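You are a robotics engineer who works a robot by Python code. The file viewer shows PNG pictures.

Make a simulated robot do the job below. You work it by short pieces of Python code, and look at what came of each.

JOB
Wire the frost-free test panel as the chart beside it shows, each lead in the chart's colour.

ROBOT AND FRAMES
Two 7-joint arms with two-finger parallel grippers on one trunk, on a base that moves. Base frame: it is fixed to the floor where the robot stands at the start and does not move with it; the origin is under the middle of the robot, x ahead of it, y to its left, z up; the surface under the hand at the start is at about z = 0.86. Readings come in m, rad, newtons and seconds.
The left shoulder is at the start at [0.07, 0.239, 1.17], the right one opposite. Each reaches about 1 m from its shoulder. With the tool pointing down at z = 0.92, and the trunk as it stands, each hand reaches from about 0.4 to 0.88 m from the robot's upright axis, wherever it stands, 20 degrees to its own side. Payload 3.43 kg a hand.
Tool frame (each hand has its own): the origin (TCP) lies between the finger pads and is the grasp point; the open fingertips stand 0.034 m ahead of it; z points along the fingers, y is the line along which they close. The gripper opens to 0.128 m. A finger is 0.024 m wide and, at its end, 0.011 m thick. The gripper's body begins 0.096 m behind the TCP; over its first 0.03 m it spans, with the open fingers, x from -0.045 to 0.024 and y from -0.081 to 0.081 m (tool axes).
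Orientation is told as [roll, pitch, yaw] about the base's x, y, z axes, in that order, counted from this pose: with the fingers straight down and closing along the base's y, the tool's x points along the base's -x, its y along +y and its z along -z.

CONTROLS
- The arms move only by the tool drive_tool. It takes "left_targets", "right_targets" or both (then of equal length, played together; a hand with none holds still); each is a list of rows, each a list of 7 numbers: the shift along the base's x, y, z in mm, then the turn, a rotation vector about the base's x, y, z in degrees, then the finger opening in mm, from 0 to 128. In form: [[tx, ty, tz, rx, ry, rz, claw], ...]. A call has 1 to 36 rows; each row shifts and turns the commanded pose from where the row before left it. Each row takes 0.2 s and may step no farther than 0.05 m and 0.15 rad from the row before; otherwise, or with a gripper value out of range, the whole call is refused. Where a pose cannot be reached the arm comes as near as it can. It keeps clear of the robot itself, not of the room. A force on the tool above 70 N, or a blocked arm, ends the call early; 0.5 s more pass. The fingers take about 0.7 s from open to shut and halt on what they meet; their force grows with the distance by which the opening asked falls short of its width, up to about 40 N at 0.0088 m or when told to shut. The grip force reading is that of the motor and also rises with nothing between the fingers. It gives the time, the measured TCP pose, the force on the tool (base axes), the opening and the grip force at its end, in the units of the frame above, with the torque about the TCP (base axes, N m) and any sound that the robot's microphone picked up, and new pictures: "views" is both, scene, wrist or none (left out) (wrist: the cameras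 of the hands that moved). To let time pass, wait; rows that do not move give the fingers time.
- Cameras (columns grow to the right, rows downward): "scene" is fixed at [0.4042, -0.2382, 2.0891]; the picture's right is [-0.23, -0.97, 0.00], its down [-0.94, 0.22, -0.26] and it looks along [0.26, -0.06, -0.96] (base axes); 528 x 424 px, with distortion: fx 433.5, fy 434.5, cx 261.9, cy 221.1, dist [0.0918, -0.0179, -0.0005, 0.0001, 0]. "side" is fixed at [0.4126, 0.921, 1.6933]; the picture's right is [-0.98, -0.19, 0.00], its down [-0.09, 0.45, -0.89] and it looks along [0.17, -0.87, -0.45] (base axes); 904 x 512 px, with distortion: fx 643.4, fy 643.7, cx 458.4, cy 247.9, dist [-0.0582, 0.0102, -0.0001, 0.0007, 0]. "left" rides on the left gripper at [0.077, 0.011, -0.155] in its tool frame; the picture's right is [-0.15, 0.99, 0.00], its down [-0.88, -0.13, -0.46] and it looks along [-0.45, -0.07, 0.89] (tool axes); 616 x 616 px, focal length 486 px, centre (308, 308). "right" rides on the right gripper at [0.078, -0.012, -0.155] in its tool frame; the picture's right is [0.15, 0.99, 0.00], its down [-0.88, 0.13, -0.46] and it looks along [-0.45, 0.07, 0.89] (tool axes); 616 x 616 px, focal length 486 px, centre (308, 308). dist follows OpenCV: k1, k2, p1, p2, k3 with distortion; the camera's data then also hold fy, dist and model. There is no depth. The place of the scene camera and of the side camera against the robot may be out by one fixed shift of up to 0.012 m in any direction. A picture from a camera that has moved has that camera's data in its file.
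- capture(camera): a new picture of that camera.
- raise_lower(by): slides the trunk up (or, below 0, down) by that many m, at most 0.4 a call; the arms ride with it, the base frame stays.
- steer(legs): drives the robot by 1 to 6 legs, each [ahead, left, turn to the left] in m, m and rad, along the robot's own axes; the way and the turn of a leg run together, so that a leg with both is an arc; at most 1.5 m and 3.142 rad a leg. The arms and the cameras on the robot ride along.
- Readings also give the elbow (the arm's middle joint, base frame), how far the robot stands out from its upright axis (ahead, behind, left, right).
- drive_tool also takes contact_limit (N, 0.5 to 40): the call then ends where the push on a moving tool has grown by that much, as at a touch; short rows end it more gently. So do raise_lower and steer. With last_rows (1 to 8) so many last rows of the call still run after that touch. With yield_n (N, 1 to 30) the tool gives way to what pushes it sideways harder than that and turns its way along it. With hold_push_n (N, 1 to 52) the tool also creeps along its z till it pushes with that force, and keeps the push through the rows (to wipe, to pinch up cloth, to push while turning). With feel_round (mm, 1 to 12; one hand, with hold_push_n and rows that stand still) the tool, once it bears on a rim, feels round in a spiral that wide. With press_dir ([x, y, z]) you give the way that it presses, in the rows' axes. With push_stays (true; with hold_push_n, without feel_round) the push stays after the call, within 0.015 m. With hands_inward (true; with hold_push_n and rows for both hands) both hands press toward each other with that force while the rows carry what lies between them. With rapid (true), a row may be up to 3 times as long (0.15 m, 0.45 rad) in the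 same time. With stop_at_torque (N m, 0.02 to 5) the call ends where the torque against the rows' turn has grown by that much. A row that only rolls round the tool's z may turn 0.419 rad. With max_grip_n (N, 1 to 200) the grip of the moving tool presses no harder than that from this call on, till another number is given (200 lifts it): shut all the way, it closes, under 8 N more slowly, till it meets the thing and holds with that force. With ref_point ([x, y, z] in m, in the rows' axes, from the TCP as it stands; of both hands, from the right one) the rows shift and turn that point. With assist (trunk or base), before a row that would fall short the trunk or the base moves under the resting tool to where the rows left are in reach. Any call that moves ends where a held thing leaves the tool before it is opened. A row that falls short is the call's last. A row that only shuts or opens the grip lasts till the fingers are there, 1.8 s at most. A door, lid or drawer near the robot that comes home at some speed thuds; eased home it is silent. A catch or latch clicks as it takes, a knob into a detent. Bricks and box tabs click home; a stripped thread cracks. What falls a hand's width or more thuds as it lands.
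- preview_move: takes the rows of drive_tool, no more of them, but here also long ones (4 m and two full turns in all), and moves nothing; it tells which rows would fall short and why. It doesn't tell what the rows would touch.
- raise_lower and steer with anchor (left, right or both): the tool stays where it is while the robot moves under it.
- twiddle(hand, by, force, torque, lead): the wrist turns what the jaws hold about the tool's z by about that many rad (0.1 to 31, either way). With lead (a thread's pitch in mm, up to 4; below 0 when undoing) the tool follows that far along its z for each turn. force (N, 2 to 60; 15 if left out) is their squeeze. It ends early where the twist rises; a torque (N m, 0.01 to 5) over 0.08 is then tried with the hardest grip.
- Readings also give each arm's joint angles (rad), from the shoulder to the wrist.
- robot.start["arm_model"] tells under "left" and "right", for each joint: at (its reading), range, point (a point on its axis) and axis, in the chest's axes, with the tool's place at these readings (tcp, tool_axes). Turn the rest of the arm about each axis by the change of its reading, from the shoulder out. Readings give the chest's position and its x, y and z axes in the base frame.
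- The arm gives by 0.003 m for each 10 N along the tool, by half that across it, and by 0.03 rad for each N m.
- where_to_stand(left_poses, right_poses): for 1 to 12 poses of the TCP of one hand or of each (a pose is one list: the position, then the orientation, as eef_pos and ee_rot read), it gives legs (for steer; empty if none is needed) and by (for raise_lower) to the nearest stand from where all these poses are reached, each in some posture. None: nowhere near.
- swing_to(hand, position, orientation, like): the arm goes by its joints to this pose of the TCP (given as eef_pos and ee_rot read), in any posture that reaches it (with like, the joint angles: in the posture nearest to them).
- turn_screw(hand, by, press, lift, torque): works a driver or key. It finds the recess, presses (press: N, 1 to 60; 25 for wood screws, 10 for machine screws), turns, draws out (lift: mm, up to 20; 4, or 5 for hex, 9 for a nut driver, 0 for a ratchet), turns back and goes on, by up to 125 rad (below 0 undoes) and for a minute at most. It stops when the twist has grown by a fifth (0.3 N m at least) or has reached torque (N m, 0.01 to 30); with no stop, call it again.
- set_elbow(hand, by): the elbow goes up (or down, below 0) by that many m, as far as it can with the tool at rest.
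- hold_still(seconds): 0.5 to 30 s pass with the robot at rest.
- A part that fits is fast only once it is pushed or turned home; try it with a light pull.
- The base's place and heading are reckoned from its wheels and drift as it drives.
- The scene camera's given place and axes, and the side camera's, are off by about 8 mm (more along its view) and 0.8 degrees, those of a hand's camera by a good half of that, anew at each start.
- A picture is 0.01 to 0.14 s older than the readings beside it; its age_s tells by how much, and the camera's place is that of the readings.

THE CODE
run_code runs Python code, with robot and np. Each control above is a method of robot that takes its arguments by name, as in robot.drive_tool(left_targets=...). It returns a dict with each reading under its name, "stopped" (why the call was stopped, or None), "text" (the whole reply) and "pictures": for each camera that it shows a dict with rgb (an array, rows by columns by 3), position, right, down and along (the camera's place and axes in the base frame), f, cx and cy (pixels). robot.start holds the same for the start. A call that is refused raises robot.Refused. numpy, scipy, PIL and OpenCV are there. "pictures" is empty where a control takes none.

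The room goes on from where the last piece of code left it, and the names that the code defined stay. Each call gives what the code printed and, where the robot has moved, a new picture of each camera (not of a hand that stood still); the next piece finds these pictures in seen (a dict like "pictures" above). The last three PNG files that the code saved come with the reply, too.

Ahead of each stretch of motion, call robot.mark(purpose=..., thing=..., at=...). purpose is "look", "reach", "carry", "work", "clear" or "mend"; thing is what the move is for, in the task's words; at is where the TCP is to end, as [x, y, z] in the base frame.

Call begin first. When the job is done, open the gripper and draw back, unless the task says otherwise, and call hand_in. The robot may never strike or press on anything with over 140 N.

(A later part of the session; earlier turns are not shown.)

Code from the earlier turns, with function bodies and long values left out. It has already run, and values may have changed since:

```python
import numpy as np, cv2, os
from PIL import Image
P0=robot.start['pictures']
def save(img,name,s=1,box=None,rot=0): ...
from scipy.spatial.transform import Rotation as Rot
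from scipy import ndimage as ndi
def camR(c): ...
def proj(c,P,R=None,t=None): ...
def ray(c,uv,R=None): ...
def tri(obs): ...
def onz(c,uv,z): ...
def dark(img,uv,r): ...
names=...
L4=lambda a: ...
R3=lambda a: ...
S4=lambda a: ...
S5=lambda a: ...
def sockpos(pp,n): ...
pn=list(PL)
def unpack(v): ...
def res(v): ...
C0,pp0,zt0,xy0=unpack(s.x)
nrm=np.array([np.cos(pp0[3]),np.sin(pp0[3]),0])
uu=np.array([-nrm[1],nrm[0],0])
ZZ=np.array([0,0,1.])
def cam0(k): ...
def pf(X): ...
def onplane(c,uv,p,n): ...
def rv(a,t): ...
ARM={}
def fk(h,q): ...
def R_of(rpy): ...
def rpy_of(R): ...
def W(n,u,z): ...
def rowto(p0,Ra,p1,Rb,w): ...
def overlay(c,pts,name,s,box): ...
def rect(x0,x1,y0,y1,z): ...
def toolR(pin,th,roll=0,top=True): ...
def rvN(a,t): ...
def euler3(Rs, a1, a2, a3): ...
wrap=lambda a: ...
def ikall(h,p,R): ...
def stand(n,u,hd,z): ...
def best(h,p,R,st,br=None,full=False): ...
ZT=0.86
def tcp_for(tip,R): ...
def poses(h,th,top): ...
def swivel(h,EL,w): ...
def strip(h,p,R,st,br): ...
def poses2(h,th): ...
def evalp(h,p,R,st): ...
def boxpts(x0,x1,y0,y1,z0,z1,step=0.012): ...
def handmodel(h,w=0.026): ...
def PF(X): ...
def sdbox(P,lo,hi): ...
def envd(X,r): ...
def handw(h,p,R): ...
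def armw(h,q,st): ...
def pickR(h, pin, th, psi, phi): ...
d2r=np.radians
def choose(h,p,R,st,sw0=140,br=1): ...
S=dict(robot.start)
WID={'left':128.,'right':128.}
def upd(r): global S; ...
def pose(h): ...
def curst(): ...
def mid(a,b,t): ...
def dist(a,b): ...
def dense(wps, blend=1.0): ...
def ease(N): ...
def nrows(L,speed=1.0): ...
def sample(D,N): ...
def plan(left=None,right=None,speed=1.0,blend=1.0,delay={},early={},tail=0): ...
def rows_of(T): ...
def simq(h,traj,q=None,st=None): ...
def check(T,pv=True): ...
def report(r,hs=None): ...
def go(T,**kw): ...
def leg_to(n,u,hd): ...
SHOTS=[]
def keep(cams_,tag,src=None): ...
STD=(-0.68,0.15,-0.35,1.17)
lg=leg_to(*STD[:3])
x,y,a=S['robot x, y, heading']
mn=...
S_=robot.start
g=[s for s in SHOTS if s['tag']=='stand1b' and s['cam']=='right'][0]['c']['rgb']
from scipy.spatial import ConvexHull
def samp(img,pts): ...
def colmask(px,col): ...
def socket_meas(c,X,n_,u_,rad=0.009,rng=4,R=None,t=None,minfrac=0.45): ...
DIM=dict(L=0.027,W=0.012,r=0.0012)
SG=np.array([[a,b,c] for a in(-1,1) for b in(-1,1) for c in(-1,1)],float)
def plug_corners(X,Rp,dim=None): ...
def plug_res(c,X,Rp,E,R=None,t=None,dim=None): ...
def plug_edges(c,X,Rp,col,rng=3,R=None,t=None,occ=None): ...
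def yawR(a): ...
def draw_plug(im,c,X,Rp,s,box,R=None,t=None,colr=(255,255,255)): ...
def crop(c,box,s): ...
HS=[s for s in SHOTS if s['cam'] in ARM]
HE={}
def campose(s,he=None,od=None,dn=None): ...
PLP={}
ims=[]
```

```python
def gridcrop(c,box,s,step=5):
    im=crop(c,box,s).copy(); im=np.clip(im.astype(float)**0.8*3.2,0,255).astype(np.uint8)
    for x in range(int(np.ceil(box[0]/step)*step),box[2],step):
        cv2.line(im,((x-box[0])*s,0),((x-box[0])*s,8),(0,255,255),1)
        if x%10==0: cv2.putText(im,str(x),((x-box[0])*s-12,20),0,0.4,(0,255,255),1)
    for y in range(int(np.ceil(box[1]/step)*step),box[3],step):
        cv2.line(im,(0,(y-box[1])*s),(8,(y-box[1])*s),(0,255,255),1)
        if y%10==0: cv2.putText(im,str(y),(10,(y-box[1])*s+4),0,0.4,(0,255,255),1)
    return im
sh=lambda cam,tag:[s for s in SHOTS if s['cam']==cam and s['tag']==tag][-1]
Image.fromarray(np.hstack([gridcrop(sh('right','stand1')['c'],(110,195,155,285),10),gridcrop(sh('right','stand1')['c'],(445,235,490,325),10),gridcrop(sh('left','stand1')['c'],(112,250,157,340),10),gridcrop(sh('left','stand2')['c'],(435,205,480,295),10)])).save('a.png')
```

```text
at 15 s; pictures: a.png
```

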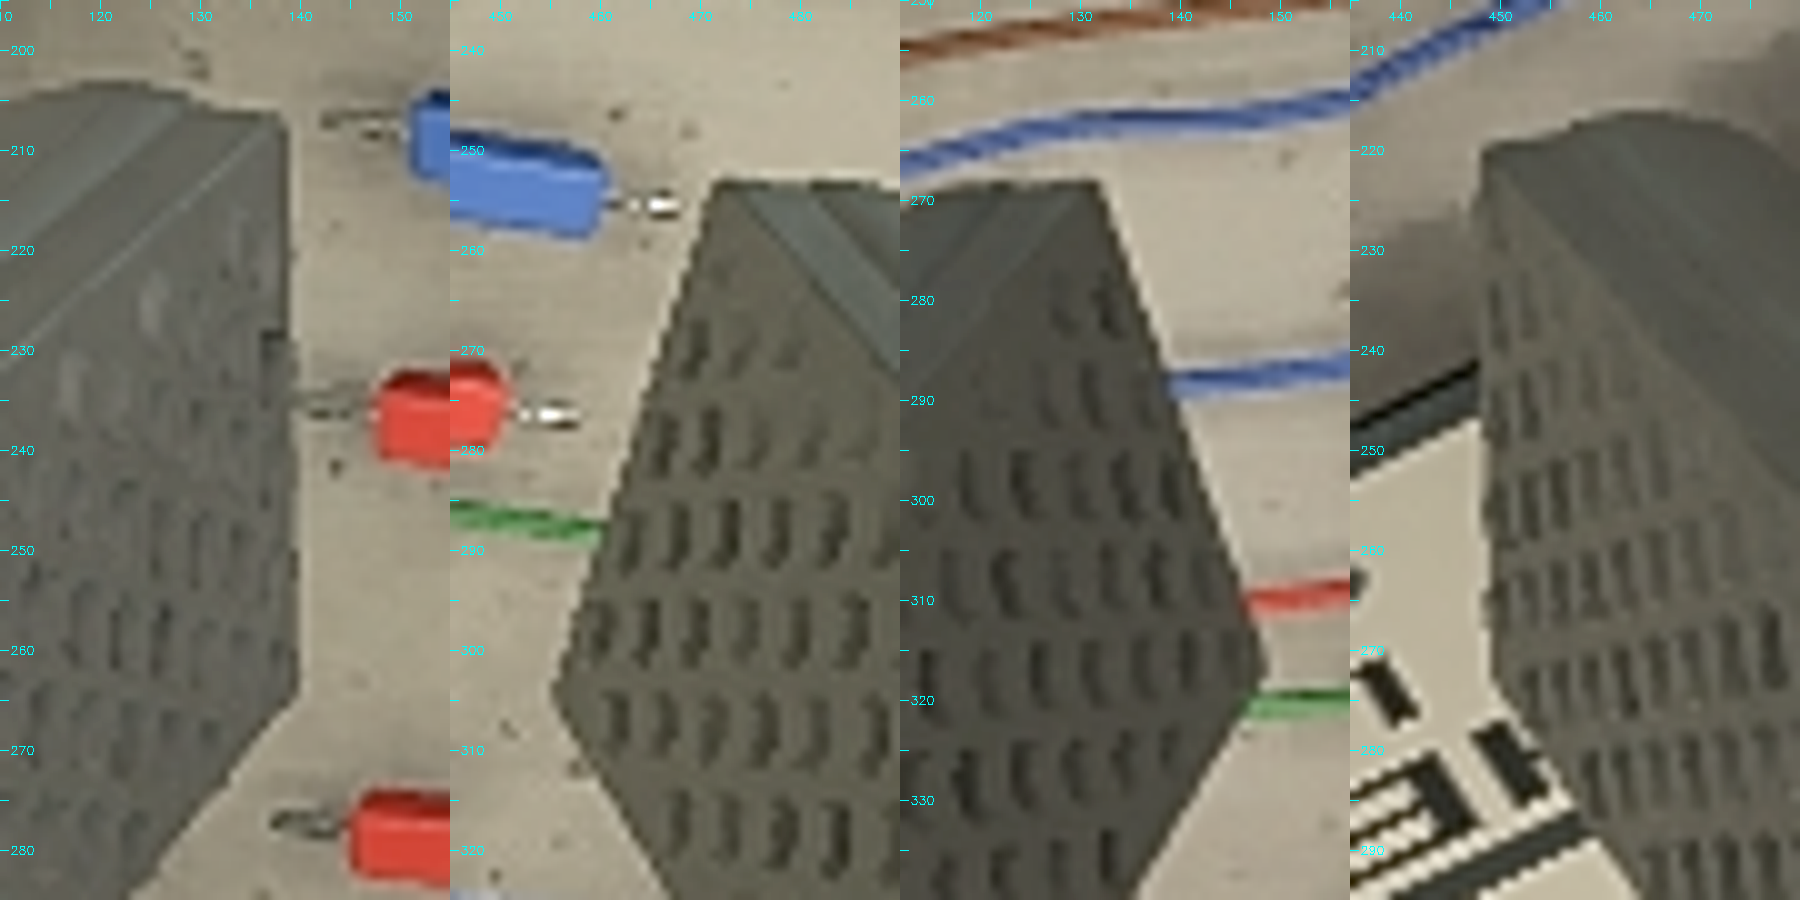

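```python
from scipy.sparse import lil_matrix
FT={'right':[((1,-1),(138.6,206.8)),((-1,-1),(139.9,264.6)),((1,1),(471.2,253.0)),((-1,1),(455.0,304.2))],
    'left':[((1,-1),(131.9,268.3)),((-1,-1),(148.8,317.8)),((1,1),(448.0,219.6)),((-1,1),(449.0,272.8))]}
# nominal mount (camera in tool frame): mean of given camera places against tool readings
def nominal(h):
    L=[s for s in SHOTS if s['cam']==h]
    return Rot.from_matrix([s['pose'][1].T@camR(s['c']).T for s in L]).mean().as_matrix(),np.mean([s['pose'][1].T@(s['c']['position']-s['pose'][0]) for s in L],0)
NOM={h:nominal(h) for h in ARM}
def mount(h,he=None):
    he=HE[h] if he is None else he; Rn,tn=NOM[h]
    return Rot.from_rotvec(he[3:]).as_matrix().T@Rn.T,tn+Rn@he[:3]   # R (rows = camera axes in the tool frame), t
def blobs(c,col,sz):
    m=(colmask(c['rgb'].astype(float),col)>0.5).astype(np.uint8); k=max(3,int(sz*0.6)); m=cv2.morphologyEx(m,cv2.MORPH_OPEN,cv2.getStructuringElement(cv2.MORPH_ELLIPSE,(k|1,k|1)))
    n,lab,stt,cen=cv2.connectedComponentsWithStats(m); return cen[1:]+0.5,stt[1:,4]
def coarse_plug(c,X,Rp,col,R,t,maxd=0.02):
    z=(X-t)@R[2]
    if z<0.05: return None
    sc=c['f']/z; p=proj(c,X,R,t)
    if not(8<p[0]<608 and 8<p[1]<608): return None
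    ar=ConvexHull(proj(c,X+(SG*np.array([DIM['L'],DIM['W'],DIM['W']])/2)@Rp.T,R,t)).volume
    cen,a=blobs(c,col,DIM['W']*sc); k=(a>0.6*ar)&(a<1.5*ar)
    if not k.any(): return None
    d=np.linalg.norm(cen[k]-p,axis=1); return cen[k][d.argmin()] if d.min()<maxd*sc else None
def coarse_sock(c,X,n_,u_,R,t,maxd=0.012):
    z=(X-t)@R[2]
    if z<0.05: return None
    p=proj(c,X,R,t)
    if not(5<p[0]<611 and 5<p[1]<611): return None
    a=np.linspace(0,2*np.pi,24,endpoint=False); D=proj(c,X+0.009*(np.outer(np.cos(a),u_)+np.outer(np.sin(a),ZZ)),R,t)-p
    g=ndi.gaussian_filter(c['rgb'].astype(float).mean(2),0.7); m=int(maxd*c['f']/z); G=np.array(np.meshgrid(np.arange(-m,m+1),np.arange(-m,m+1))).reshape(2,-1).T+p
    f=lambda k:ndi.map_coordinates(g,[G[:,1,None]+k*D[:,1]-.5,G[:,0,None]+k*D[:,0]-.5],order=1,mode='nearest')
    sc=np.sort(f(1.3)-f(0.72),axis=1)[:,3:12].mean(1); i=sc.argmax()
    return G[i] if sc[i]>35 else None
M=dict(pp=pp0.copy(),zt=zt0,dim=np.array([0.027,0.012,0.0012]),fing=np.array([0.001,0.012,0.034]),od={})
bases=sorted({s['tag'][:6] for s in HS}); CUR='stand2'
def shotpose(s,M_=None): return campose(s,None,M['od'].get(s['tag'][:6]),s.get('dn'))
def plugX(k): v=PLP[k]; return np.r_[v[:2],M['zt']+DIM['W']/2],yawR(v[2])
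def measure(s,coarse=False,plugs=None,rng=3):
    c=s['c'];R,t=shotpose(s); s['so']={}; s['pc']={}; s['pe']={}
    yw=M['pp'][3]; n_=np.array([np.cos(yw),np.sin(yw),0]);u_=np.array([-n_[1],n_[0],0])
    for n in names:
        if n in USED: continue
        X=sockpos(M['pp'],n)
        if (X-t)@R[2]<0.05: continue
        if coarse:
            q=coarse_sock(c,X,n_,u_,R,t)
            if q is None: continue
            d=ray(c,q,R); X=t+d*((X-t)@n_)/(d@n_)
        m=socket_meas(c,X,n_,u_,rad=SRAD,R=R,t=t,rng=rng)
        if m is not None: s['so'][n]=m
    for k in (PLP if plugs is None else plugs):
        X,Rp=plugX(k)
        if coarse:
            q=coarse_plug(c,X,Rp,k[:3],R,t)
            if q is not None: s['pc'][k]=q
        else:
            E=plug_edges(c,X,Rp,k[:3],rng,R,t)
            if len(E)>=14: s['pe'][k]=E
USED=set(); SRAD=0.009
def bundle(shots,sig_t=0.0007,sig_r=0.0012,verbose=True):
    ks=list(PLP); bs=sorted({s['tag'][:6] for s in shots if s['tag'][:5]=='stand'}-{CUR})
    v0=np.r_[HE['left'],HE['right'],M['pp'],M['zt'],M['dim'],M['fing'],np.array([M['od'].get(b,np.zeros(3)) for b in bs]).ravel(),np.array([PLP[k] for k in ks]).ravel(),np.array([s.get('dn',np.zeros(6)) for s in shots]).ravel()]
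    io=27;ip=io+3*len(bs);isn=ip+3*len(ks); blocks=[]
    def add(f,idx): blocks.append((f,np.array(sorted(set(idx)))))
    add(lambda v:np.r_[v[0:3]/[.004,.004,.007],v[3:6]/.007,v[6:9]/[.004,.004,.007],v[9:12]/.007,(v[16:20]-[.14,.03,.043,.1])/.0005,(v[21:24]-[.027,.012,.0012])/[.003,.002,.0003],(v[24:27]-[.001,.012,.034])/[.001,.0007,.0007]],range(27))
    if bs: add(lambda v:(v[io:ip].reshape(-1,3)/[.006,.006,.008]).ravel(),range(io,ip))
    for i,k in enumerate(ks): add(lambda v,i=i,p=PLP[k].copy():(v[ip+3*i:ip+3*i+3]-p)/[.05,.05,.1],range(ip+3*i,ip+3*i+3))
    for j,h in enumerate(ARM):
        def f(v,j=j,h=h):
            R,t=mount(h,v[6*j:6*j+6]); return np.concatenate([(proj(P0[h],np.array([a*v[25],b*(0.064+v[24]),v[26]]),R,t)-uv)/0.5 for (a,b),uv in FT[h]])
        add(f,list(range(6*j,6*j+6))+[24,25,26])
    for i,s in enumerate(shots):
        j=0 if s['cam']=='left' else 1; b=s['tag'][:6]; ib=list(range(io+3*bs.index(b),io+3*bs.index(b)+3)) if b in bs else []; idn=list(range(isn+6*i,isn+6*i+6)); base=list(range(6*j,6*j+6))+ib+idn
        cp=lambda v,s=s,j=j,ib=ib,idn=idn:campose(s,v[6*j:6*j+6],v[ib] if ib else None,v[idn])
        add(lambda v,idn=idn:v[idn]/np.r_[[sig_t]*3,[sig_r]*3],idn)
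        if s['so']: add(lambda v,s=s,cp=cp:((proj(s['c'],np.array([sockpos(v[12:20],n) for n in s['so']]),*cp(v))-np.array([m[0] for m in s['so'].values()]))/np.array([m[3] for m in s['so'].values()])[:,None]).ravel(),base+list(range(12,20)))
        for k,q in s['pc'].items():
            a=ip+3*ks.index(k); add(lambda v,s=s,cp=cp,a=a,q=q:(proj(s['c'],np.r_[v[a:a+2],v[20]+v[22]/2],*cp(v))-q)/1.5,base+[a,a+1,20,22])
        for k,E in s['pe'].items():
            a=ip+3*ks.index(k); add(lambda v,s=s,cp=cp,a=a,E=E:plug_res(s['c'],np.r_[v[a:a+2],v[20]+v[22]/2],yawR(v[a+2]),E,*cp(v),dim=v[21:24])/(0.5*max(1,np.sqrt(len(E)/12))),base+[a,a+1,a+2,20,21,22,23])
    v=v0.copy()
    for it in range(7):
        H=np.zeros((len(v),len(v)));g=np.zeros(len(v));cost=0;cnt=0
        for bi,(f,idx) in enumerate(blocks):
            r=f(v);J=np.zeros((len(r),len(idx)))
            for a,ix in enumerate(idx): v2=v.copy();v2[ix]+=1e-6;J[:,a]=(f(v2)-r)/1e-6
            w=np.ones(len(r)) if it<2 else 1/(1+(r/3)**2)
            H[np.ix_(idx,idx)]+=(J*w[:,None]).T@J;g[idx]+=(J*w[:,None]).T@r;cost+=(w*r*r).sum();cnt+=len(r)
        v-=np.linalg.solve(H+1e-3*np.eye(len(v)),g)
    sd=np.sqrt(np.diag(np.linalg.inv(H+1e-3*np.eye(len(v)))))
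    HE['left']=v[:6];HE['right']=v[6:12];M['pp']=v[12:20];M['zt']=v[20];M['dim']=v[21:24];M['fing']=v[24:27]
    DIM.update(L=v[21],W=v[22],r=v[23])
    for i,b in enumerate(bs): M['od'][b]=v[io+3*i:io+3*i+3]
    for i,k in enumerate(ks): PLP[k]=v[ip+3*i:ip+3*i+3]
    for i,s in enumerate(shots): s['dn']=v[isn+6*i:isn+6*i+6]
    if verbose:
        print('rms',np.sqrt(cost/cnt),'\nHE',HE,'\n sd',sd[:12],'\npp',M['pp'],sd[12:20],'\nzt',M['zt'],sd[20],'dim',M['dim'],'fing',M['fing'],M['od'])
        for s in shots[-10:]: print('  ',s['cam'],s['tag'],len(s['so']),len(s['pc']),len(s['pe']),np.round(s['dn']*1000,1))
for s in HS: measure(s,True)
bundle(HS)
for it in range(2):
    for s in HS: measure(s)
    bundle(HS,verbose=it==1)
print([[round(m[1],2) for m in s['so'].values()] for s in HS])
```

```text
rms 0.3197663299110506 
HE {'left': array([ 0.0068, -0.0016,  0.0042, -0.0023,  0.0044,  0.0126]), 'right': array([ 0.0002,  0.0013,  0.0111, -0.0049,  0.0031,  0.0056])} 
 sd [0.0002 0.0004 0.0012 0.0012 0.001  0.0011 0.0003 0.0004 0.0011 0.0015 0.0013 0.0011] 
pp [ 0.8307 -0.117   1.1265 -0.1946  0.14    0.03    0.043   0.0999] [0.0008 0.0009 0.0009 0.0016 0.0002 0.0001 0.0001 0.0002] 
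zt 0.8606273601786627 0.0016411722415420728 dim [0.027  0.012  0.0012] fing [0.0007 0.0116 0.034 ] {'stand0': array([0.0062, 0.0033, 0.0021]), 'stand1': array([ 0.004 , -0.0004, -0.0001])}
   left stand1 11 10 0 [ 0.1 -0.   0.2 -0.9  0.   0.3]
   right stand1 7 18 0 [ 0.1  0.2 -1.   0.3  0.1 -0.1]
   right stand1b 1 6 0 [-0.2 -0.2 -0.3 -0.1  0.3 -0.1]
   left stand2 15 14 0 [-0.   0.2  0.4  0.6 -0.2  0.3]
   right stand2 0 3 0 [-0.1 -0.3  0.2 -0.3  0.  -0.2]
   left stand0 9 11 0 [ 0.4 -0.   0.1 -0.  -0.5  0.2]
   right stand0 7 15 0 [-0.4  0.1  0.3 -0.   0.2  0.3]
rms 0.42511861042519905 
HE {'left': array([ 0.0067, -0.0016,  0.004 , -0.0025,  0.0049,  0.012 ]), 'right': array([ 0.0003,  0.0013,  0.0109, -0.0054,  0.0026,  0.0056])} 
 sd [0.0002 0.0004 0.001  0.0011 0.0009 0.001  0.0002 0.0004 0.0009 0.0011 0.0011 0.0009] 
pp [ 0.8312 -0.1171  1.1265 -0.194   0.1401  0.03    0.043   0.1   ] [0.0007 0.0008 0.0008 0.0014 0.0002 0.     0.0001 0.0001] 
zt 0.8602248951129372 0.001002205196146408 dim [0.0275 0.0114 0.0012] fing [0.0007 0.0116 0.034 ] {'stand0': array([0.0066, 0.0035, 0.0014]), 'stand1': array([ 0.0044, -0.    , -0.0007])}
   left stand1 11 0 11 [-0.1 -0.   0.  -0.8 -0.3  0.2]
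   right stand1 7 0 18 [ 0.   0.3 -1.   0.1  0.2  0. ]
   right stand1b 1 0 7 [ 0.1 -0.2 -0.5 -0.5  0.4 -0.3]
   left stand2 16 0 17 [ 0.2  0.   0.4  0.3 -0.2  0.6]
   right stand2 0 0 3 [-0.4 -0.1  0.4 -0.3 -0.1 -0.2]
   left stand0 10 0 12 [ 0.5  0.1  0.2 -0.1 -0.1  0.3]
   right stand0 8 0 15 [-0.4 -0.   0.3  0.5  0.5  0.2]
[[np.float64(0.05), np.float64(0.04), np.float64(0.05), np.float64(-0.01), np.float64(0.01), np.float64(0.02), np.float64(-0.04), np.float64(-0.03), np.float64(-0.06), np.float64(0.02), np.float64(-0.04)], [np.float64(0.09), np.float64(0.09), np.float64(0.11), np.float64(0.02), np.float64(0.04), np.float64(0.06), np.float64(-0.06)], [np.float64(0.14)], [np.float64(-0.01), np.float64(-0.01), np.float64(-0.03), np.float64(-0.02), np.float64(0.09), np.float64(0.05), np.float64(0.07), np.float64(0.11), np.float64(0.03), np.float64(-0.0), np.float64(-0.02), np.float64(0.02), np.float64(-0.04), np.float64(0.02), np.float64(-0.05), np.float64(-0.05)], [], [np.float64(0.01), np.float64(0.06), np.float64(0.04), np.float64(0.16), np.float64(-0.02), np.float64(-0.0), np.float64(-0.04), np.float64(0.0), np.float64(-0.02), np.float64(-0.02)], [np.float64(0.03), np.float64(-0.01), np.float64(0.03), np.float64(0.02), np.float64(0.07), np.float64(0.03), np.float64(0.02), np.float64(0.02)]]
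at 15 s; pictures: none, as the robot has not moved
```

```python
def setframe():
    global pp0,nrm,uu,ZT
    pp0=M['pp'].copy(); nrm=np.array([np.cos(pp0[3]),np.sin(pp0[3]),0]); uu=np.array([-nrm[1],nrm[0],0]); ZT=M['zt']
setframe()
for k,v in PLP.items(): print(k,pf(np.r_[v[:2],0])[:2],round(np.degrees(wrap(v[2]-pp0[3]-(np.pi/2 if k[-1]=='L' else -np.pi/2))),1))
def ortho(c,R,t,z,u0=0.23,u1=-0.565,n0=0.06,n1=-0.275,s=2000):
    U,N=np.meshgrid(np.arange(u0,u1,-1/s),np.arange(n0,n1,-1/s)); X=np.r_[pp0[:2],z]+U.reshape(-1,1)*uu+N.reshape(-1,1)*nrm
    q=proj(c,X,R,t).reshape(U.shape+(2,)).astype(np.float32)-.5; q[((X-t)@R[2]).reshape(U.shape)<0.02]=-9
    im=cv2.remap(c['rgb'],q[...,0],q[...,1],cv2.INTER_CUBIC)
    for u in np.arange(np.ceil(u1*20),np.floor(u0*20)+1)/20: x=int((u0-u)*s); cv2.line(im,(x,0),(x,10),(0,255,255),1); cv2.putText(im,'%.2f'%u,(x-16,24),0,0.42,(0,255,255),1)
    for n in np.arange(np.ceil(n1*50),np.floor(n0*50)+1)/50: y=int((n0-n)*s); cv2.line(im,(0,y),(10,y),(0,255,255),1); cv2.putText(im,'%.2f'%n,(12,y+4),0,0.42,(0,255,255),1)
    return im
s=sh('right','stand1'); Image.fromarray(ortho(s['c'],*shotpose(s),ZT+0.003)).save('a.png')
# commanded poses are tracked from here on
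CMD={}
def truepose(h,s):
    R,t=shotpose(s); Rm,tm=mount(h); Rt=R.T@Rm; return t-Rt@tm,Rt
for h in ARM:
    CMD[h]=truepose(h,sh(h,'stand2')); print(h,CMD[h][0]-pose(h)[0])
rawpose=lambda h:(np.array(S[h+'_eef_pos'],float),R_of(S[h+'_ee_rot']))
def pose(h): return CMD[h]
def go(T,**kw):
    r=upd(robot.drive_tool(**rows_of(T),**kw))
    for h in T:
        WID[h]=T[h][-1][2]; CMD[h]=T[h][-1][:2]; p,R=rawpose(h); print(h,'err mm(n,u,z)',np.round(np.array([nrm,uu,ZZ])@(p-T[h][-1][0])*1000,1),'deg',np.round(np.degrees(Rot.from_matrix(R@T[h][-1][1].T).as_rotvec()),2))
        if r.get('stopped') or 'short' in r['text']: CMD[h]=rawpose(h)
    report(r,list(T)); return r
TH={'left':d2r(32),'right':d2r(40)}
def grasp_pose(h,k,th=None,psi=0,phi=0,clear=0.0015,along=None,side=0,w=0.018):
    th=TH[h] if th is None else th; X,Rp=plugX(k); R=pickR(h,Rp[:,0],th,d2r(psi),d2r(phi))
    al=(0.014-0.005-0.0116*np.cos(th)) if along is None else along
    low=max(np.array([a*0.0116,b*(w/2+0.009),0])@R.T@-ZZ for a in(-1,1) for b in(-1,1))
    tip=np.r_[X[:2],ZT+clear+low]+al*Rp[:,0]+side*nrm
    return tip-0.034*R[:,2],R
pg,Rg=grasp_pose('left','red2_L')
T=plan(left=[(pg+0.10*ZZ-0.05*nrm,rv(ZZ,d2r(-12))@Rg,40),(pg+0.025*ZZ,Rg,22)],blend=2); check(T)
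```

```text
blue1_L [0.0113 0.1619] 0.6
blue1_R [ 0.0119 -0.2778] -0.4
red1_L [-0.0153 -0.0558] 0.7
red1_R [-0.0102 -0.495 ] 0.8
green_L [-0.0592  0.0537] 0.7
green_R [-0.0617 -0.386 ] -0.1
red2_L [-0.0799 -0.0511] -0.6
red2_R [-0.0799 -0.4905] 0.3
blue2_L [-0.1169 -0.0456] -1.1
blue2_R [-0.1241 -0.4849] 0.3
blue3_L [-0.1582  0.0974] -1.6
blue3_R [-0.1579 -0.3421] -0.2
brown1_L [-0.1751 -0.0272] -0.8
brown1_R [-0.1751 -0.467 ] -0.3
brown2_L [-0.1804  0.1729] -2.1
brown2_R [-0.1945 -0.2664] 1.0
yel1_L [-0.2204 -0.0539] 0.3
yel1_R [-0.2225 -0.4937] 1.2
yel2_L [-0.2381  0.02  ] -0.2
yel2_R [-0.2378 -0.4199] -2.6
left [0.0008 0.0009 0.0006]
right [-0.0002  0.0011 -0.0008]
left rows 17 {'h_panel': 20, 'h_table': 55, 'a_panel': 31} jointmargin 0.06 (j6) qend [ 1.87 -0.21 -2.37  1.05 -0.96  1.6  -0.26]
arm-arm min 7 mm at row 13; tips apart max 0.521
preview: every row is in reach
at 15 s; pictures: scene, side, a.png
```

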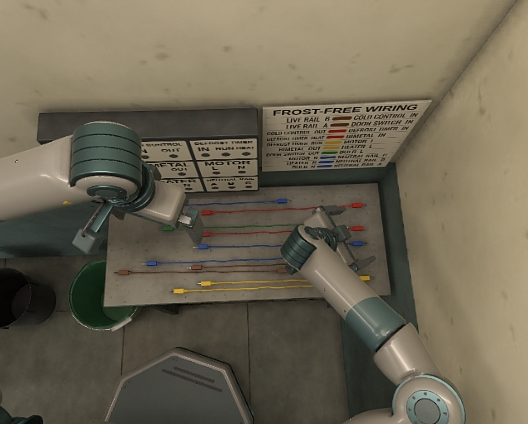

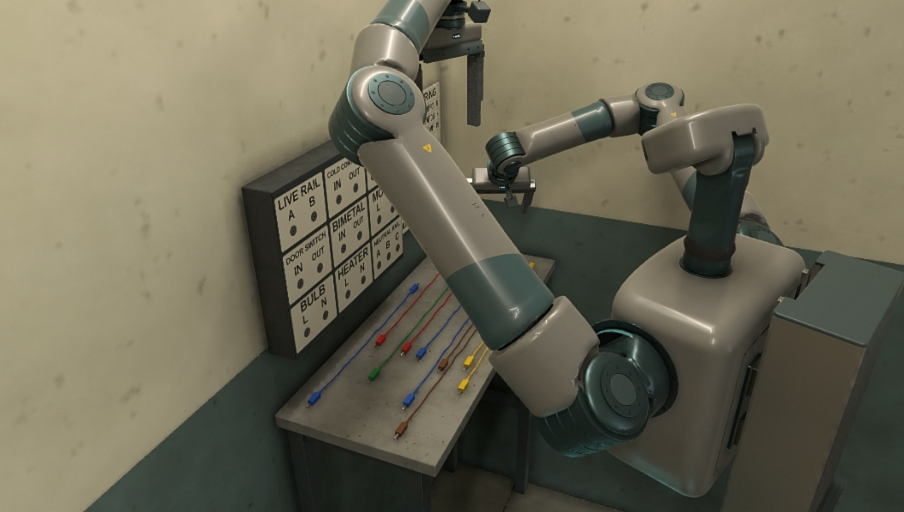

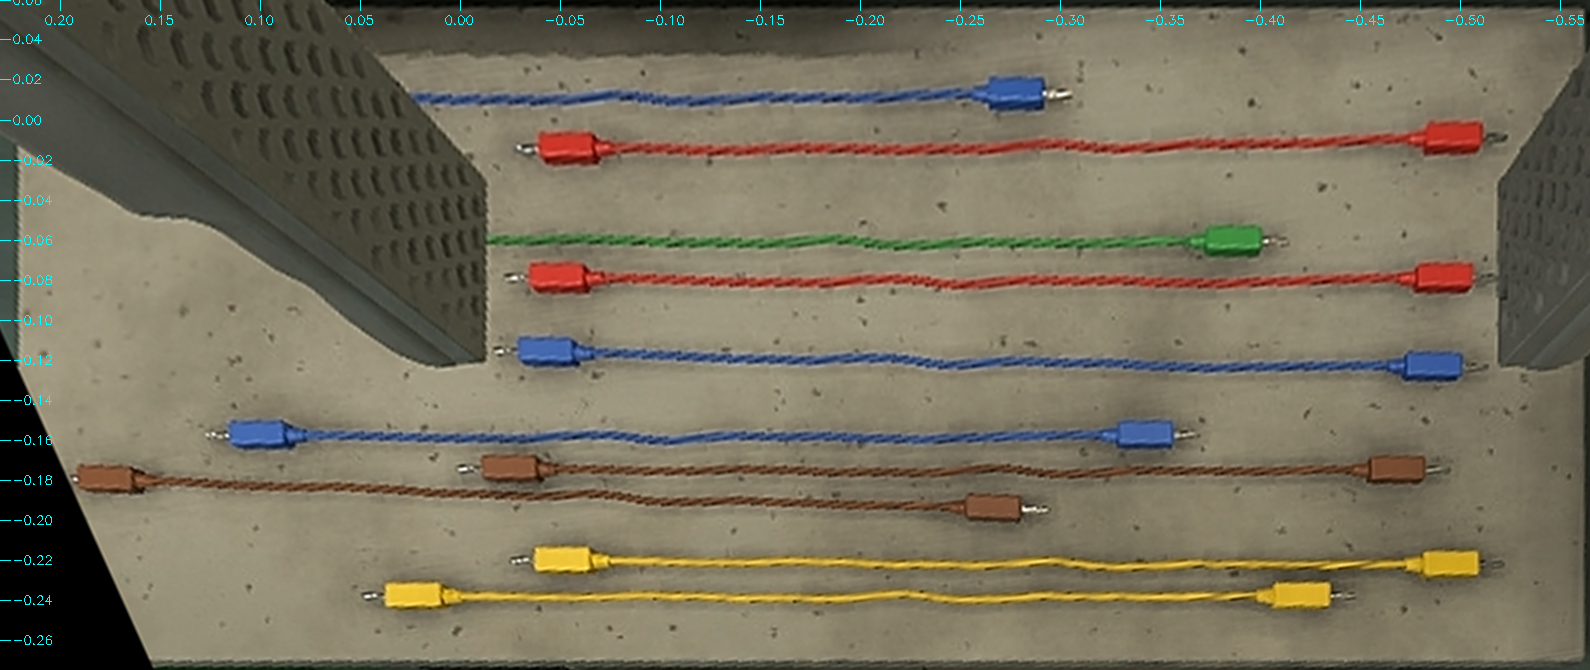

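```python
def tipP(n,u,z,R): return W(n,u,z)-0.034*R[:,2]
def yawT(h,deg,th=None,roll=0): return toolR(rv(ZZ,d2r(deg))@nrm,TH[h] if th is None else d2r(th),d2r(roll),False)
def mark(pu,th,p): robot.mark(purpose=pu,thing=th,at=[float(v) for v in p])
pg,Rg=grasp_pose('right','red2_R'); Rw=yawT('left',55)
T=plan(right=[(pg+0.07*ZZ,Rg,40),(pg+0.022*ZZ,Rg,22)],left=[(tipP(-0.14,0.01,1.06,Rw),Rw,22)],blend=1.5); check(T)
```

```text
left rows 13 {} jointmargin 0.06 (j6) qend [ 2.4  -0.07 -2.29  1.72 -0.98  1.4  -0.55]
right rows 13 {'h_table': 49, 'a_rwall': 41} jointmargin 0.45 (j3) qend [ 1.74  0.45 -2.12  1.29 -1.92  1.49 -1.04]
arm-arm min 160 mm at row 13; tips apart max 0.528
preview: every row is in reach
at 15 s; pictures: scene, side
```

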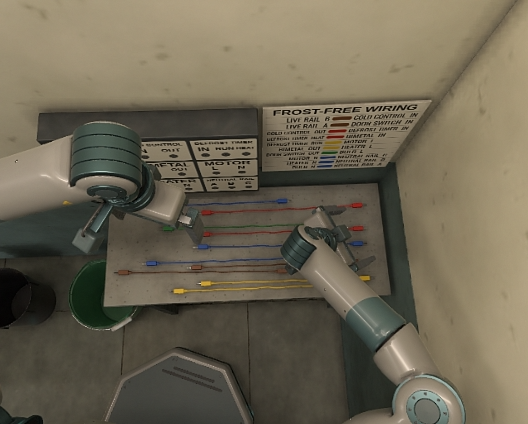

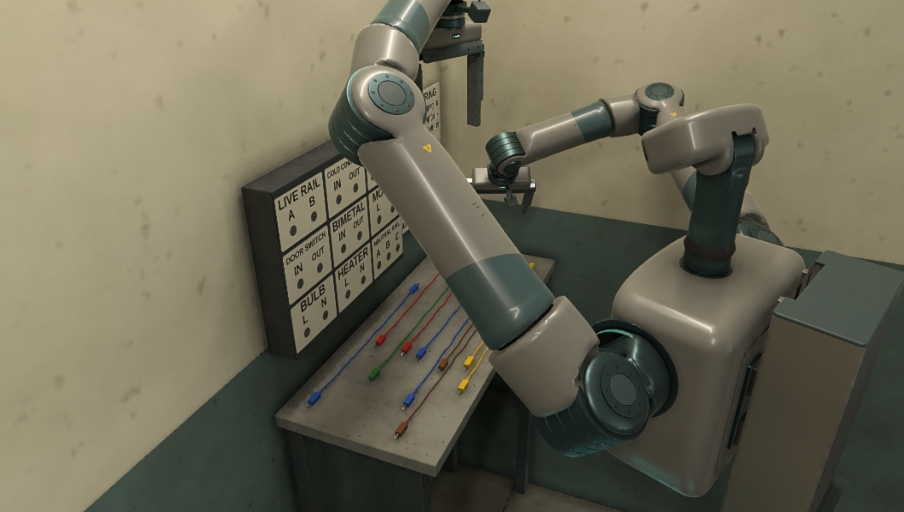

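```python
mark('reach','red lead',pg+0.022*ZZ); r=go(T)
def snap(h,tag,meas=True,plugs=None):
    c=robot.capture(camera=h)['pictures'][h]; keep([h],tag,{h:c}); s=SHOTS[-1]; s['pose']=rawpose(h); s['cmd']=CMD[h]
    if meas: measure(s,plugs=plugs,rng=4)
    return s
def show(s,name,box=(0,0,616,480),sc=2,extra=[]):
    R,t=shotpose(s); im=crop(s['c'],box,sc).copy(); box=np.array(box)
    for k in s.get('pe',{}):
        draw_plug(im,s['c'],*plugX(k),sc,box,R,t)
        for e in s['pe'][k]: cv2.circle(im,tuple(np.round((e[:2]-box[:2])*sc).astype(int)),1,(0,255,255),-1)
    for n,m in s.get('so',{}).items():
        cv2.drawMarker(im,tuple(np.round((proj(s['c'],sockpos(M['pp'],n),R,t)-box[:2])*sc).astype(int)),(255,0,255),0,14,1)
    for X,Rp in extra: draw_plug(im,s['c'],X,Rp,sc,box,R,t,(0,255,255))
    Image.fromarray(im).rotate(180).save(name)
a=snap('right','w1');b=snap('left','w1'); HS+=[a,b]; bundle(HS); setframe(); show(a,'a.png'); show(b,'b.png')
for s in(a,b):
    h=s['cam'];p,R=truepose(h,s); print(h,'true-cmd',(p-CMD[h][0])*1000,np.degrees(Rot.from_matrix(R@CMD[h][1].T).as_rotvec()))
```

```text
left err mm(n,u,z) [-2.2  0.9  1. ] deg [ 0.07 -0.21 -0.06]
right err mm(n,u,z) [-1.3 -0.1  1.8] deg [ 0.14  0.06 -0.2 ]
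  > left joints allow a turn about the tool's z of: [2.618, -1.745]
  > right joints allow a turn about the tool's z of: [4.538, -1.92]
left tip [-0.14  0.01  1.06] F(n,u,z) [-0.7  1.   0.2] w 0.0219 g 0.2 q [ 2.36 -0.03 -2.22  1.74 -1.03  1.46 -0.5 ] el [-0.253  0.192  1.458]
right tip [-0.0799 -0.4906  0.8912] F(n,u,z) [-0.   0.7 -0.1] w 0.0223 g 0.0 q [ 1.75  0.46 -2.11  1.31 -1.92  1.5  -1.03] el [-0.387 -0.406  1.224]
t 18.9 chest z 1.1677
rms 0.4203146405430607 
HE {'left': array([ 0.0066, -0.0014,  0.0036, -0.0017,  0.0054,  0.0117]), 'right': array([ 0.0003,  0.0014,  0.0105, -0.0048,  0.0025,  0.0053])} 
 sd [0.0002 0.0003 0.0006 0.0009 0.0009 0.0008 0.0002 0.0003 0.0006 0.001  0.001  0.0008] 
pp [ 0.8309 -0.1171  1.1262 -0.1937  0.1402  0.03    0.043   0.1001] [0.0005 0.0005 0.0006 0.0011 0.0001 0.     0.0001 0.0001] 
zt 0.8596178626655374 0.0006943238306678918 dim [0.0273 0.011  0.0008] fing [0.0009 0.0117 0.034 ] {'stand0': array([0.0064, 0.0035, 0.0012]), 'stand1': array([ 0.0041, -0.0001, -0.0008])}
   left stand1 11 0 11 [-0.2  0.1  0.1 -0.8 -0.3  0.1]
   right stand1 7 0 18 [ 0.1  0.3 -1.   0.   0.2 -0.1]
   right stand1b 1 0 7 [ 0.2 -0.4 -0.8 -0.1  0.3 -0.1]
   left stand2 16 0 17 [-0.1  0.   0.1 -0.2 -0.3  0.4]
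   right stand2 0 0 3 [-0.8 -0.2  0.5 -0.5  0.2 -0.2]
   left stand0 10 0 12 [ 0.4  0.1  0.2 -0.  -0.1  0.3]
   right stand0 8 0 15 [-0.4 -0.   0.3  0.4  0.4  0.2]
   right w1 0 0 5 [ 0.1  0.4 -0.1  0.2  0.1 -0. ]
   left w1 3 0 6 [ 0.6 -0.3  0.4 -0.4  0.1  0.3]
right true-cmd [-1.6944 -0.0749  0.0009] [ 0.059   0.0655 -0.2224]
left true-cmd [-1.7435  1.5049  0.4713] [ 0.0076 -0.2234 -0.1394]
at 19 s; pictures: scene, right, left, side, a.png, b.png
```

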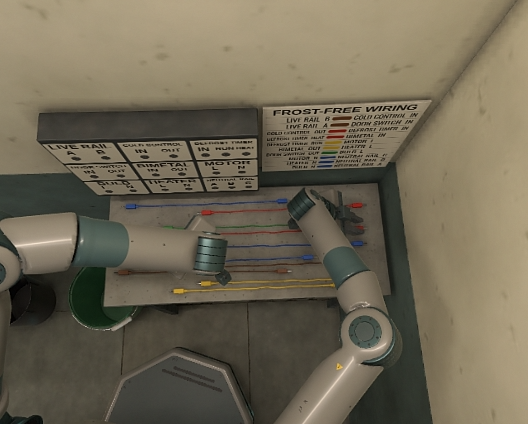

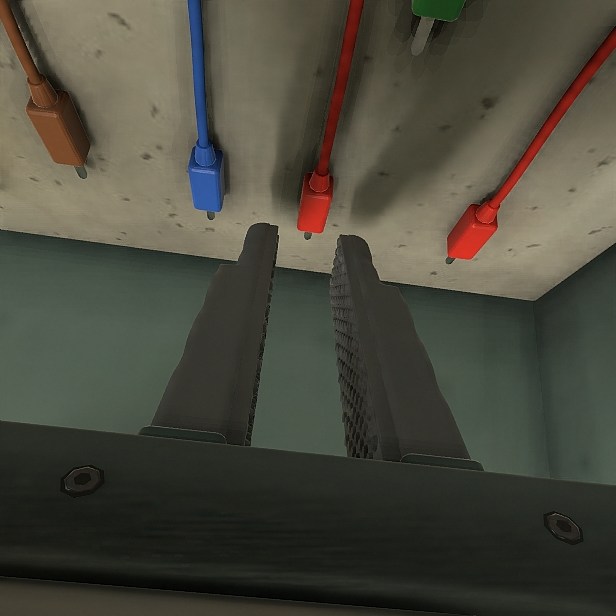

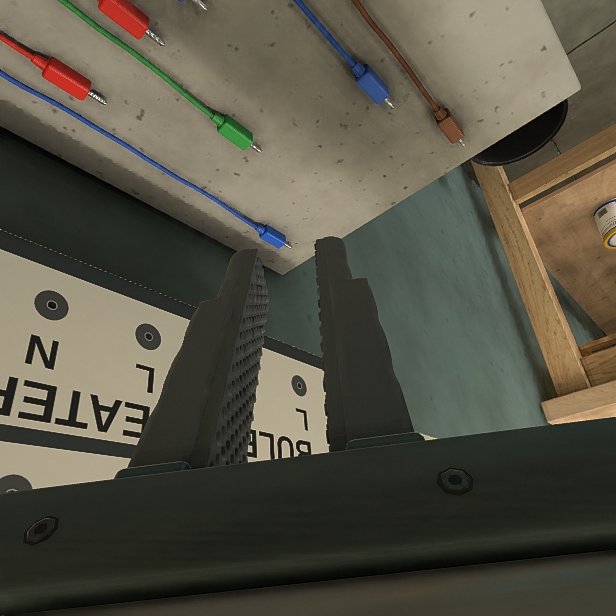

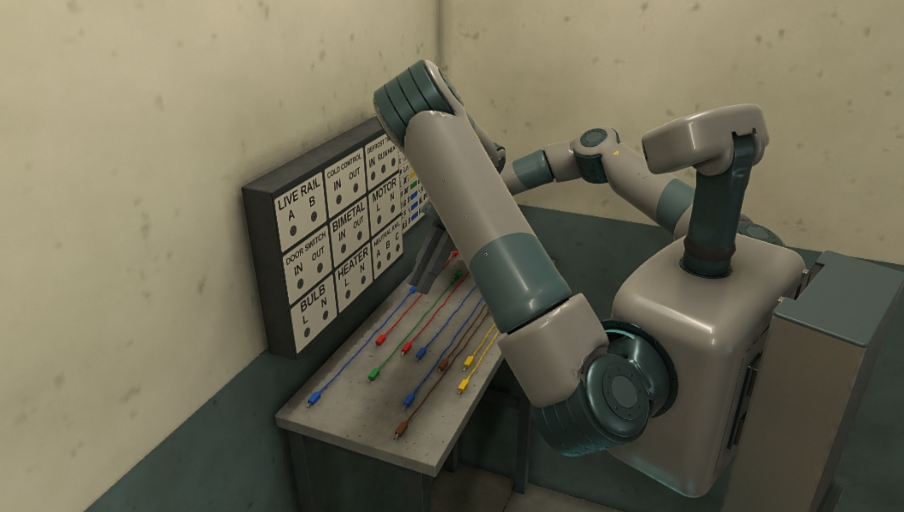

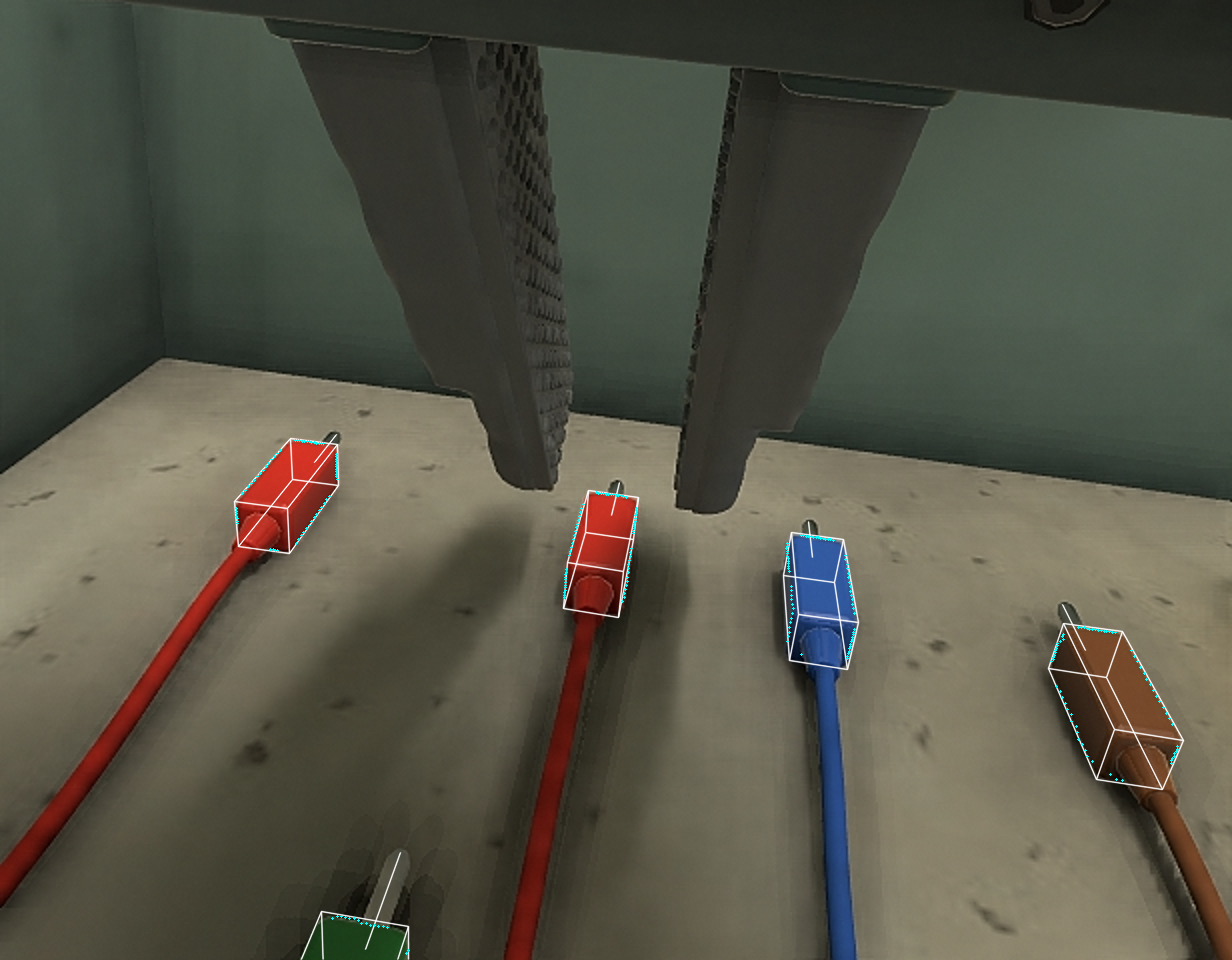

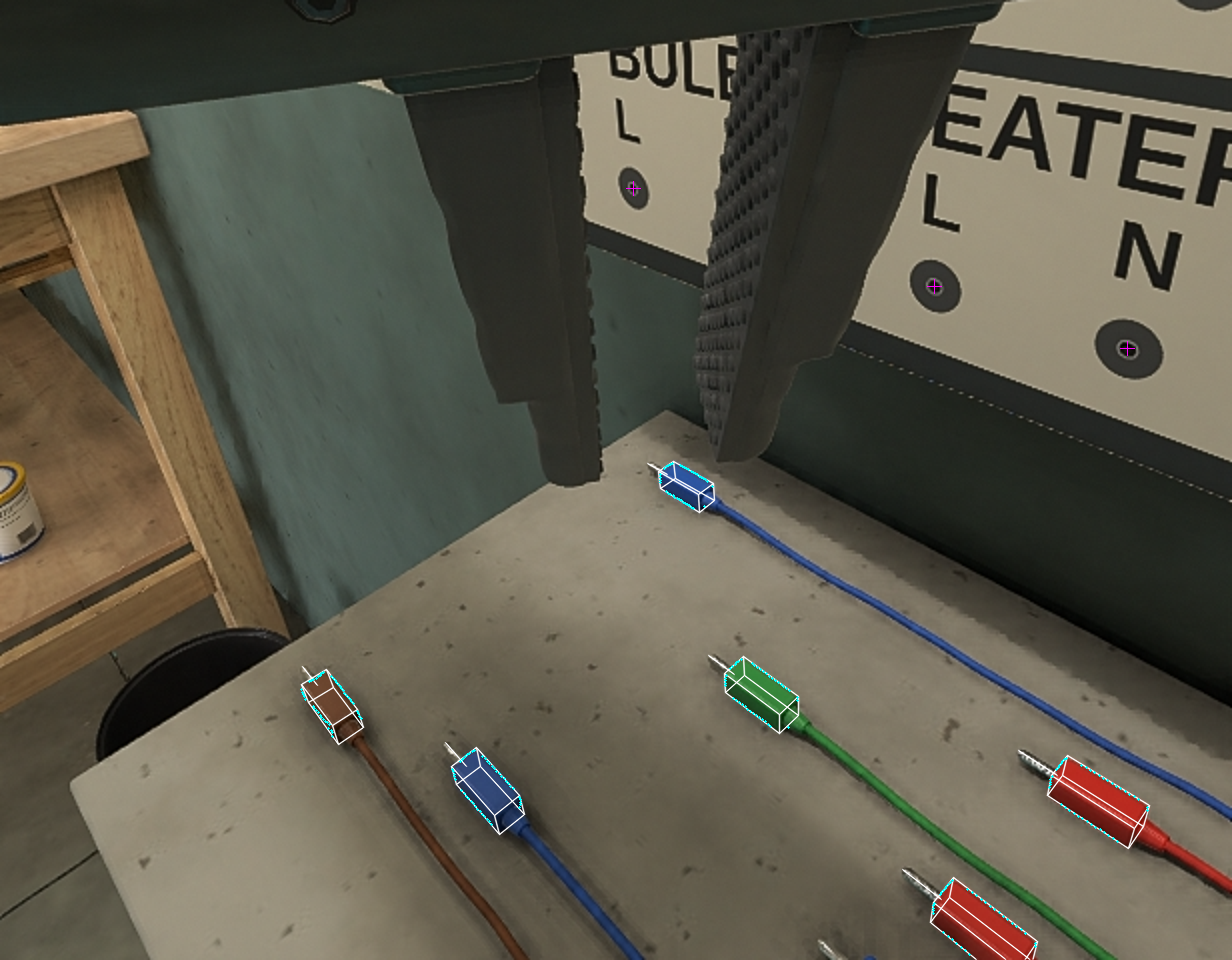

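```python
for s in(a,b): CMD[s['cam']]=truepose(s['cam'],s)
def descend_close(h,pg,Rg,w=19):
    T=plan(**{h:[(pg,Rg,w)]},speed=0.3); T[h]+=[(pg,Rg,w),(pg,Rg,0)]
    return go(T)
pg,Rg=grasp_pose('right','red2_R'); print(pf(pg+0.034*Rg[:,2]))
mark('reach','red lead',pg); r=descend_close('right',pg,Rg)
g=snap('right','g1',plugs=['red2_R','red1_R','blue2_R']); show(g,'a.png',(208,150,408,350),5)
p,R=truepose('right',g); print('true-cmd',(p-CMD['right'][0])*1000,np.degrees(Rot.from_matrix(R@CMD['right'][1].T).as_rotvec()))
```

```text
[-0.0799 -0.4912  0.8686]
right err mm(n,u,z) [-0.8 -1.   1.2] deg [-0.18 -0.05  0.23]
  > right joints allow a turn about the tool's z of: [4.538, -1.92]
right tip [-0.0799 -0.4912  0.8686] F(n,u,z) [ 0.1 -0.2  0. ] w 0.0105 g 40.1 q [ 1.72  0.45 -2.12  1.28 -1.94  1.48 -1.01] el [-0.386 -0.401  1.209]
t 20.6 chest z 1.1677
true-cmd [-0.8064 -0.4333  0.674 ] [-0.233  -0.1821  0.3421]
at 21 s; pictures: scene, right, side, a.png
```

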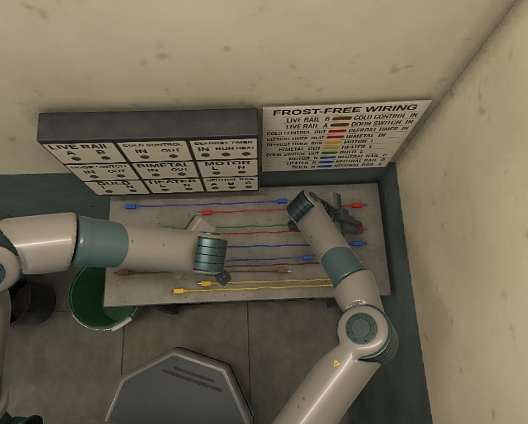

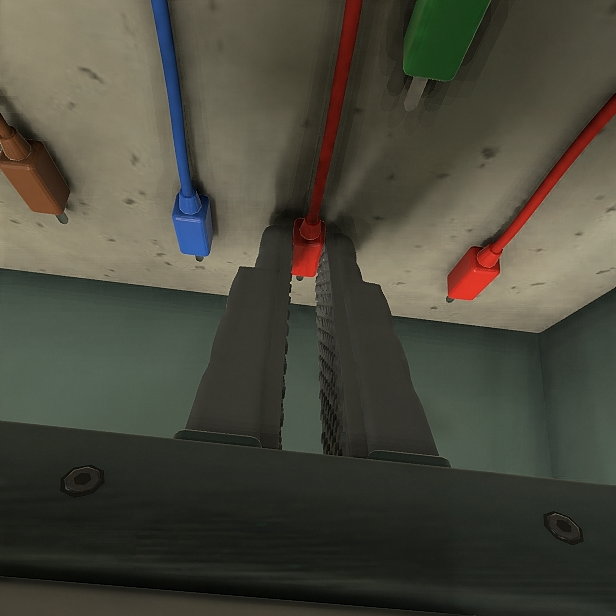

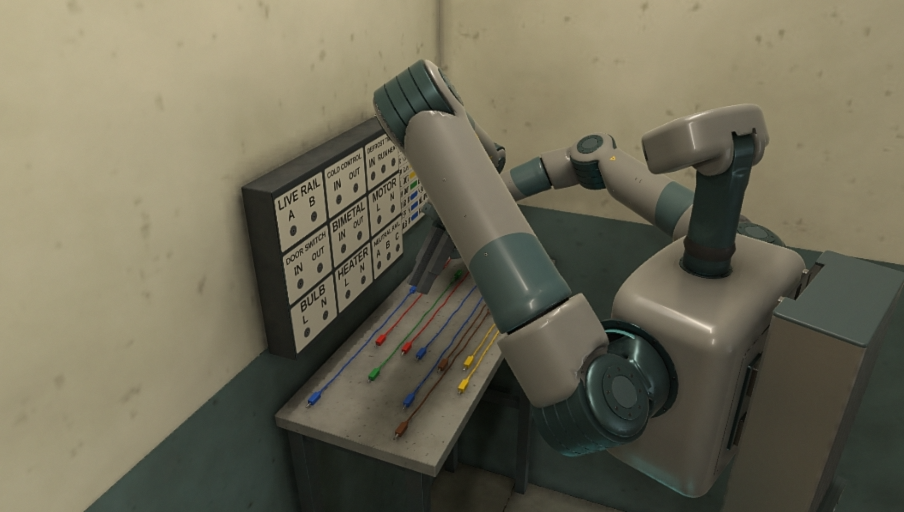

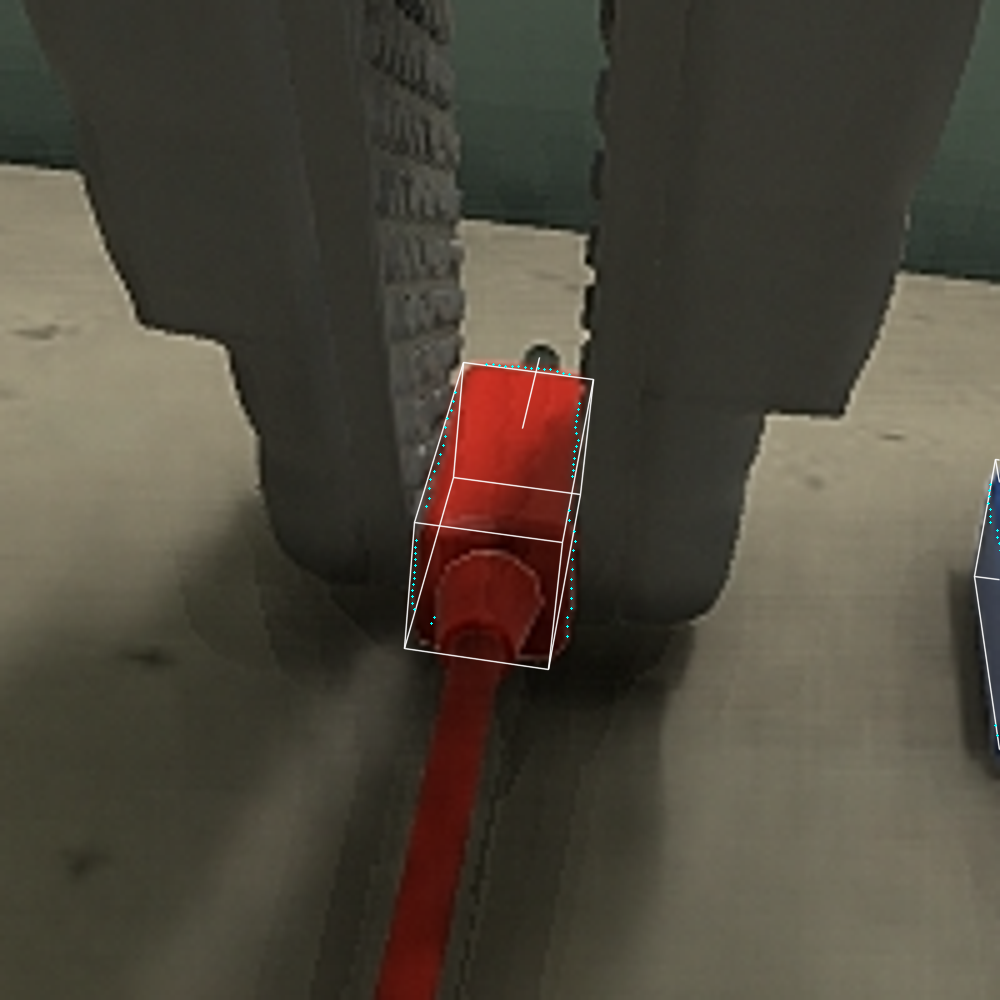

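```python
INH={}
def set_inhand(h,k,s):
    p,R=truepose(h,s); X,Rp=plugX(k); Xt=R.T@(X-p); ax=R.T@Rp[:,0]; Xt[1]=0; ax[1]=0; ax/=np.linalg.norm(ax)
    y=np.array([0,1.,0]); INH[h]=dict(k=k,X=Xt,R=np.array([ax,y,np.cross(ax,y)]).T); print('in hand',h,Xt,np.degrees(np.arctan2(ax[2],-ax[0])))
set_inhand('right','red2_R',g); GR={'right':g}; PLP.pop('red2_R')
for s in HS: s['pe'].pop('red2_R',None)
CMD['right']=truepose('right',g)
pg,Rg=grasp_pose('left','red2_L',side=-0.001); Rw=yawT('right',-52); p0,R0_=pose('right')
T=plan(right=[(p0+0.022*ZZ+0.006*uu,R0_,0),(tipP(-0.085,-0.462,0.915,Rw),Rw,0)],left=[(pg+0.07*ZZ-0.015*nrm,Rg,22),(pg+0.022*ZZ,Rg,22)],blend=1.0,early={'right':1},speed=0.9); check(T)
```

```text
in hand right [0.0033 0.     0.0367] 40.189948590640704
left rows 9 {'h_panel': 20, 'h_table': 52, 'a_panel': 30} jointmargin 0.19 (j2) qend [ 1.86 -0.21 -2.37  1.04 -0.96  1.6  -0.25]
right rows 9 {'h_table': 27, 'a_rwall': 35} jointmargin 0.41 (j3) qend [ 1.87  0.69 -2.16  1.73 -2.15  1.2  -1.36]
arm-arm min 19 mm at row 5; tips apart max 0.538
preview: every row is in reach
at 21 s; pictures: scene, side
```

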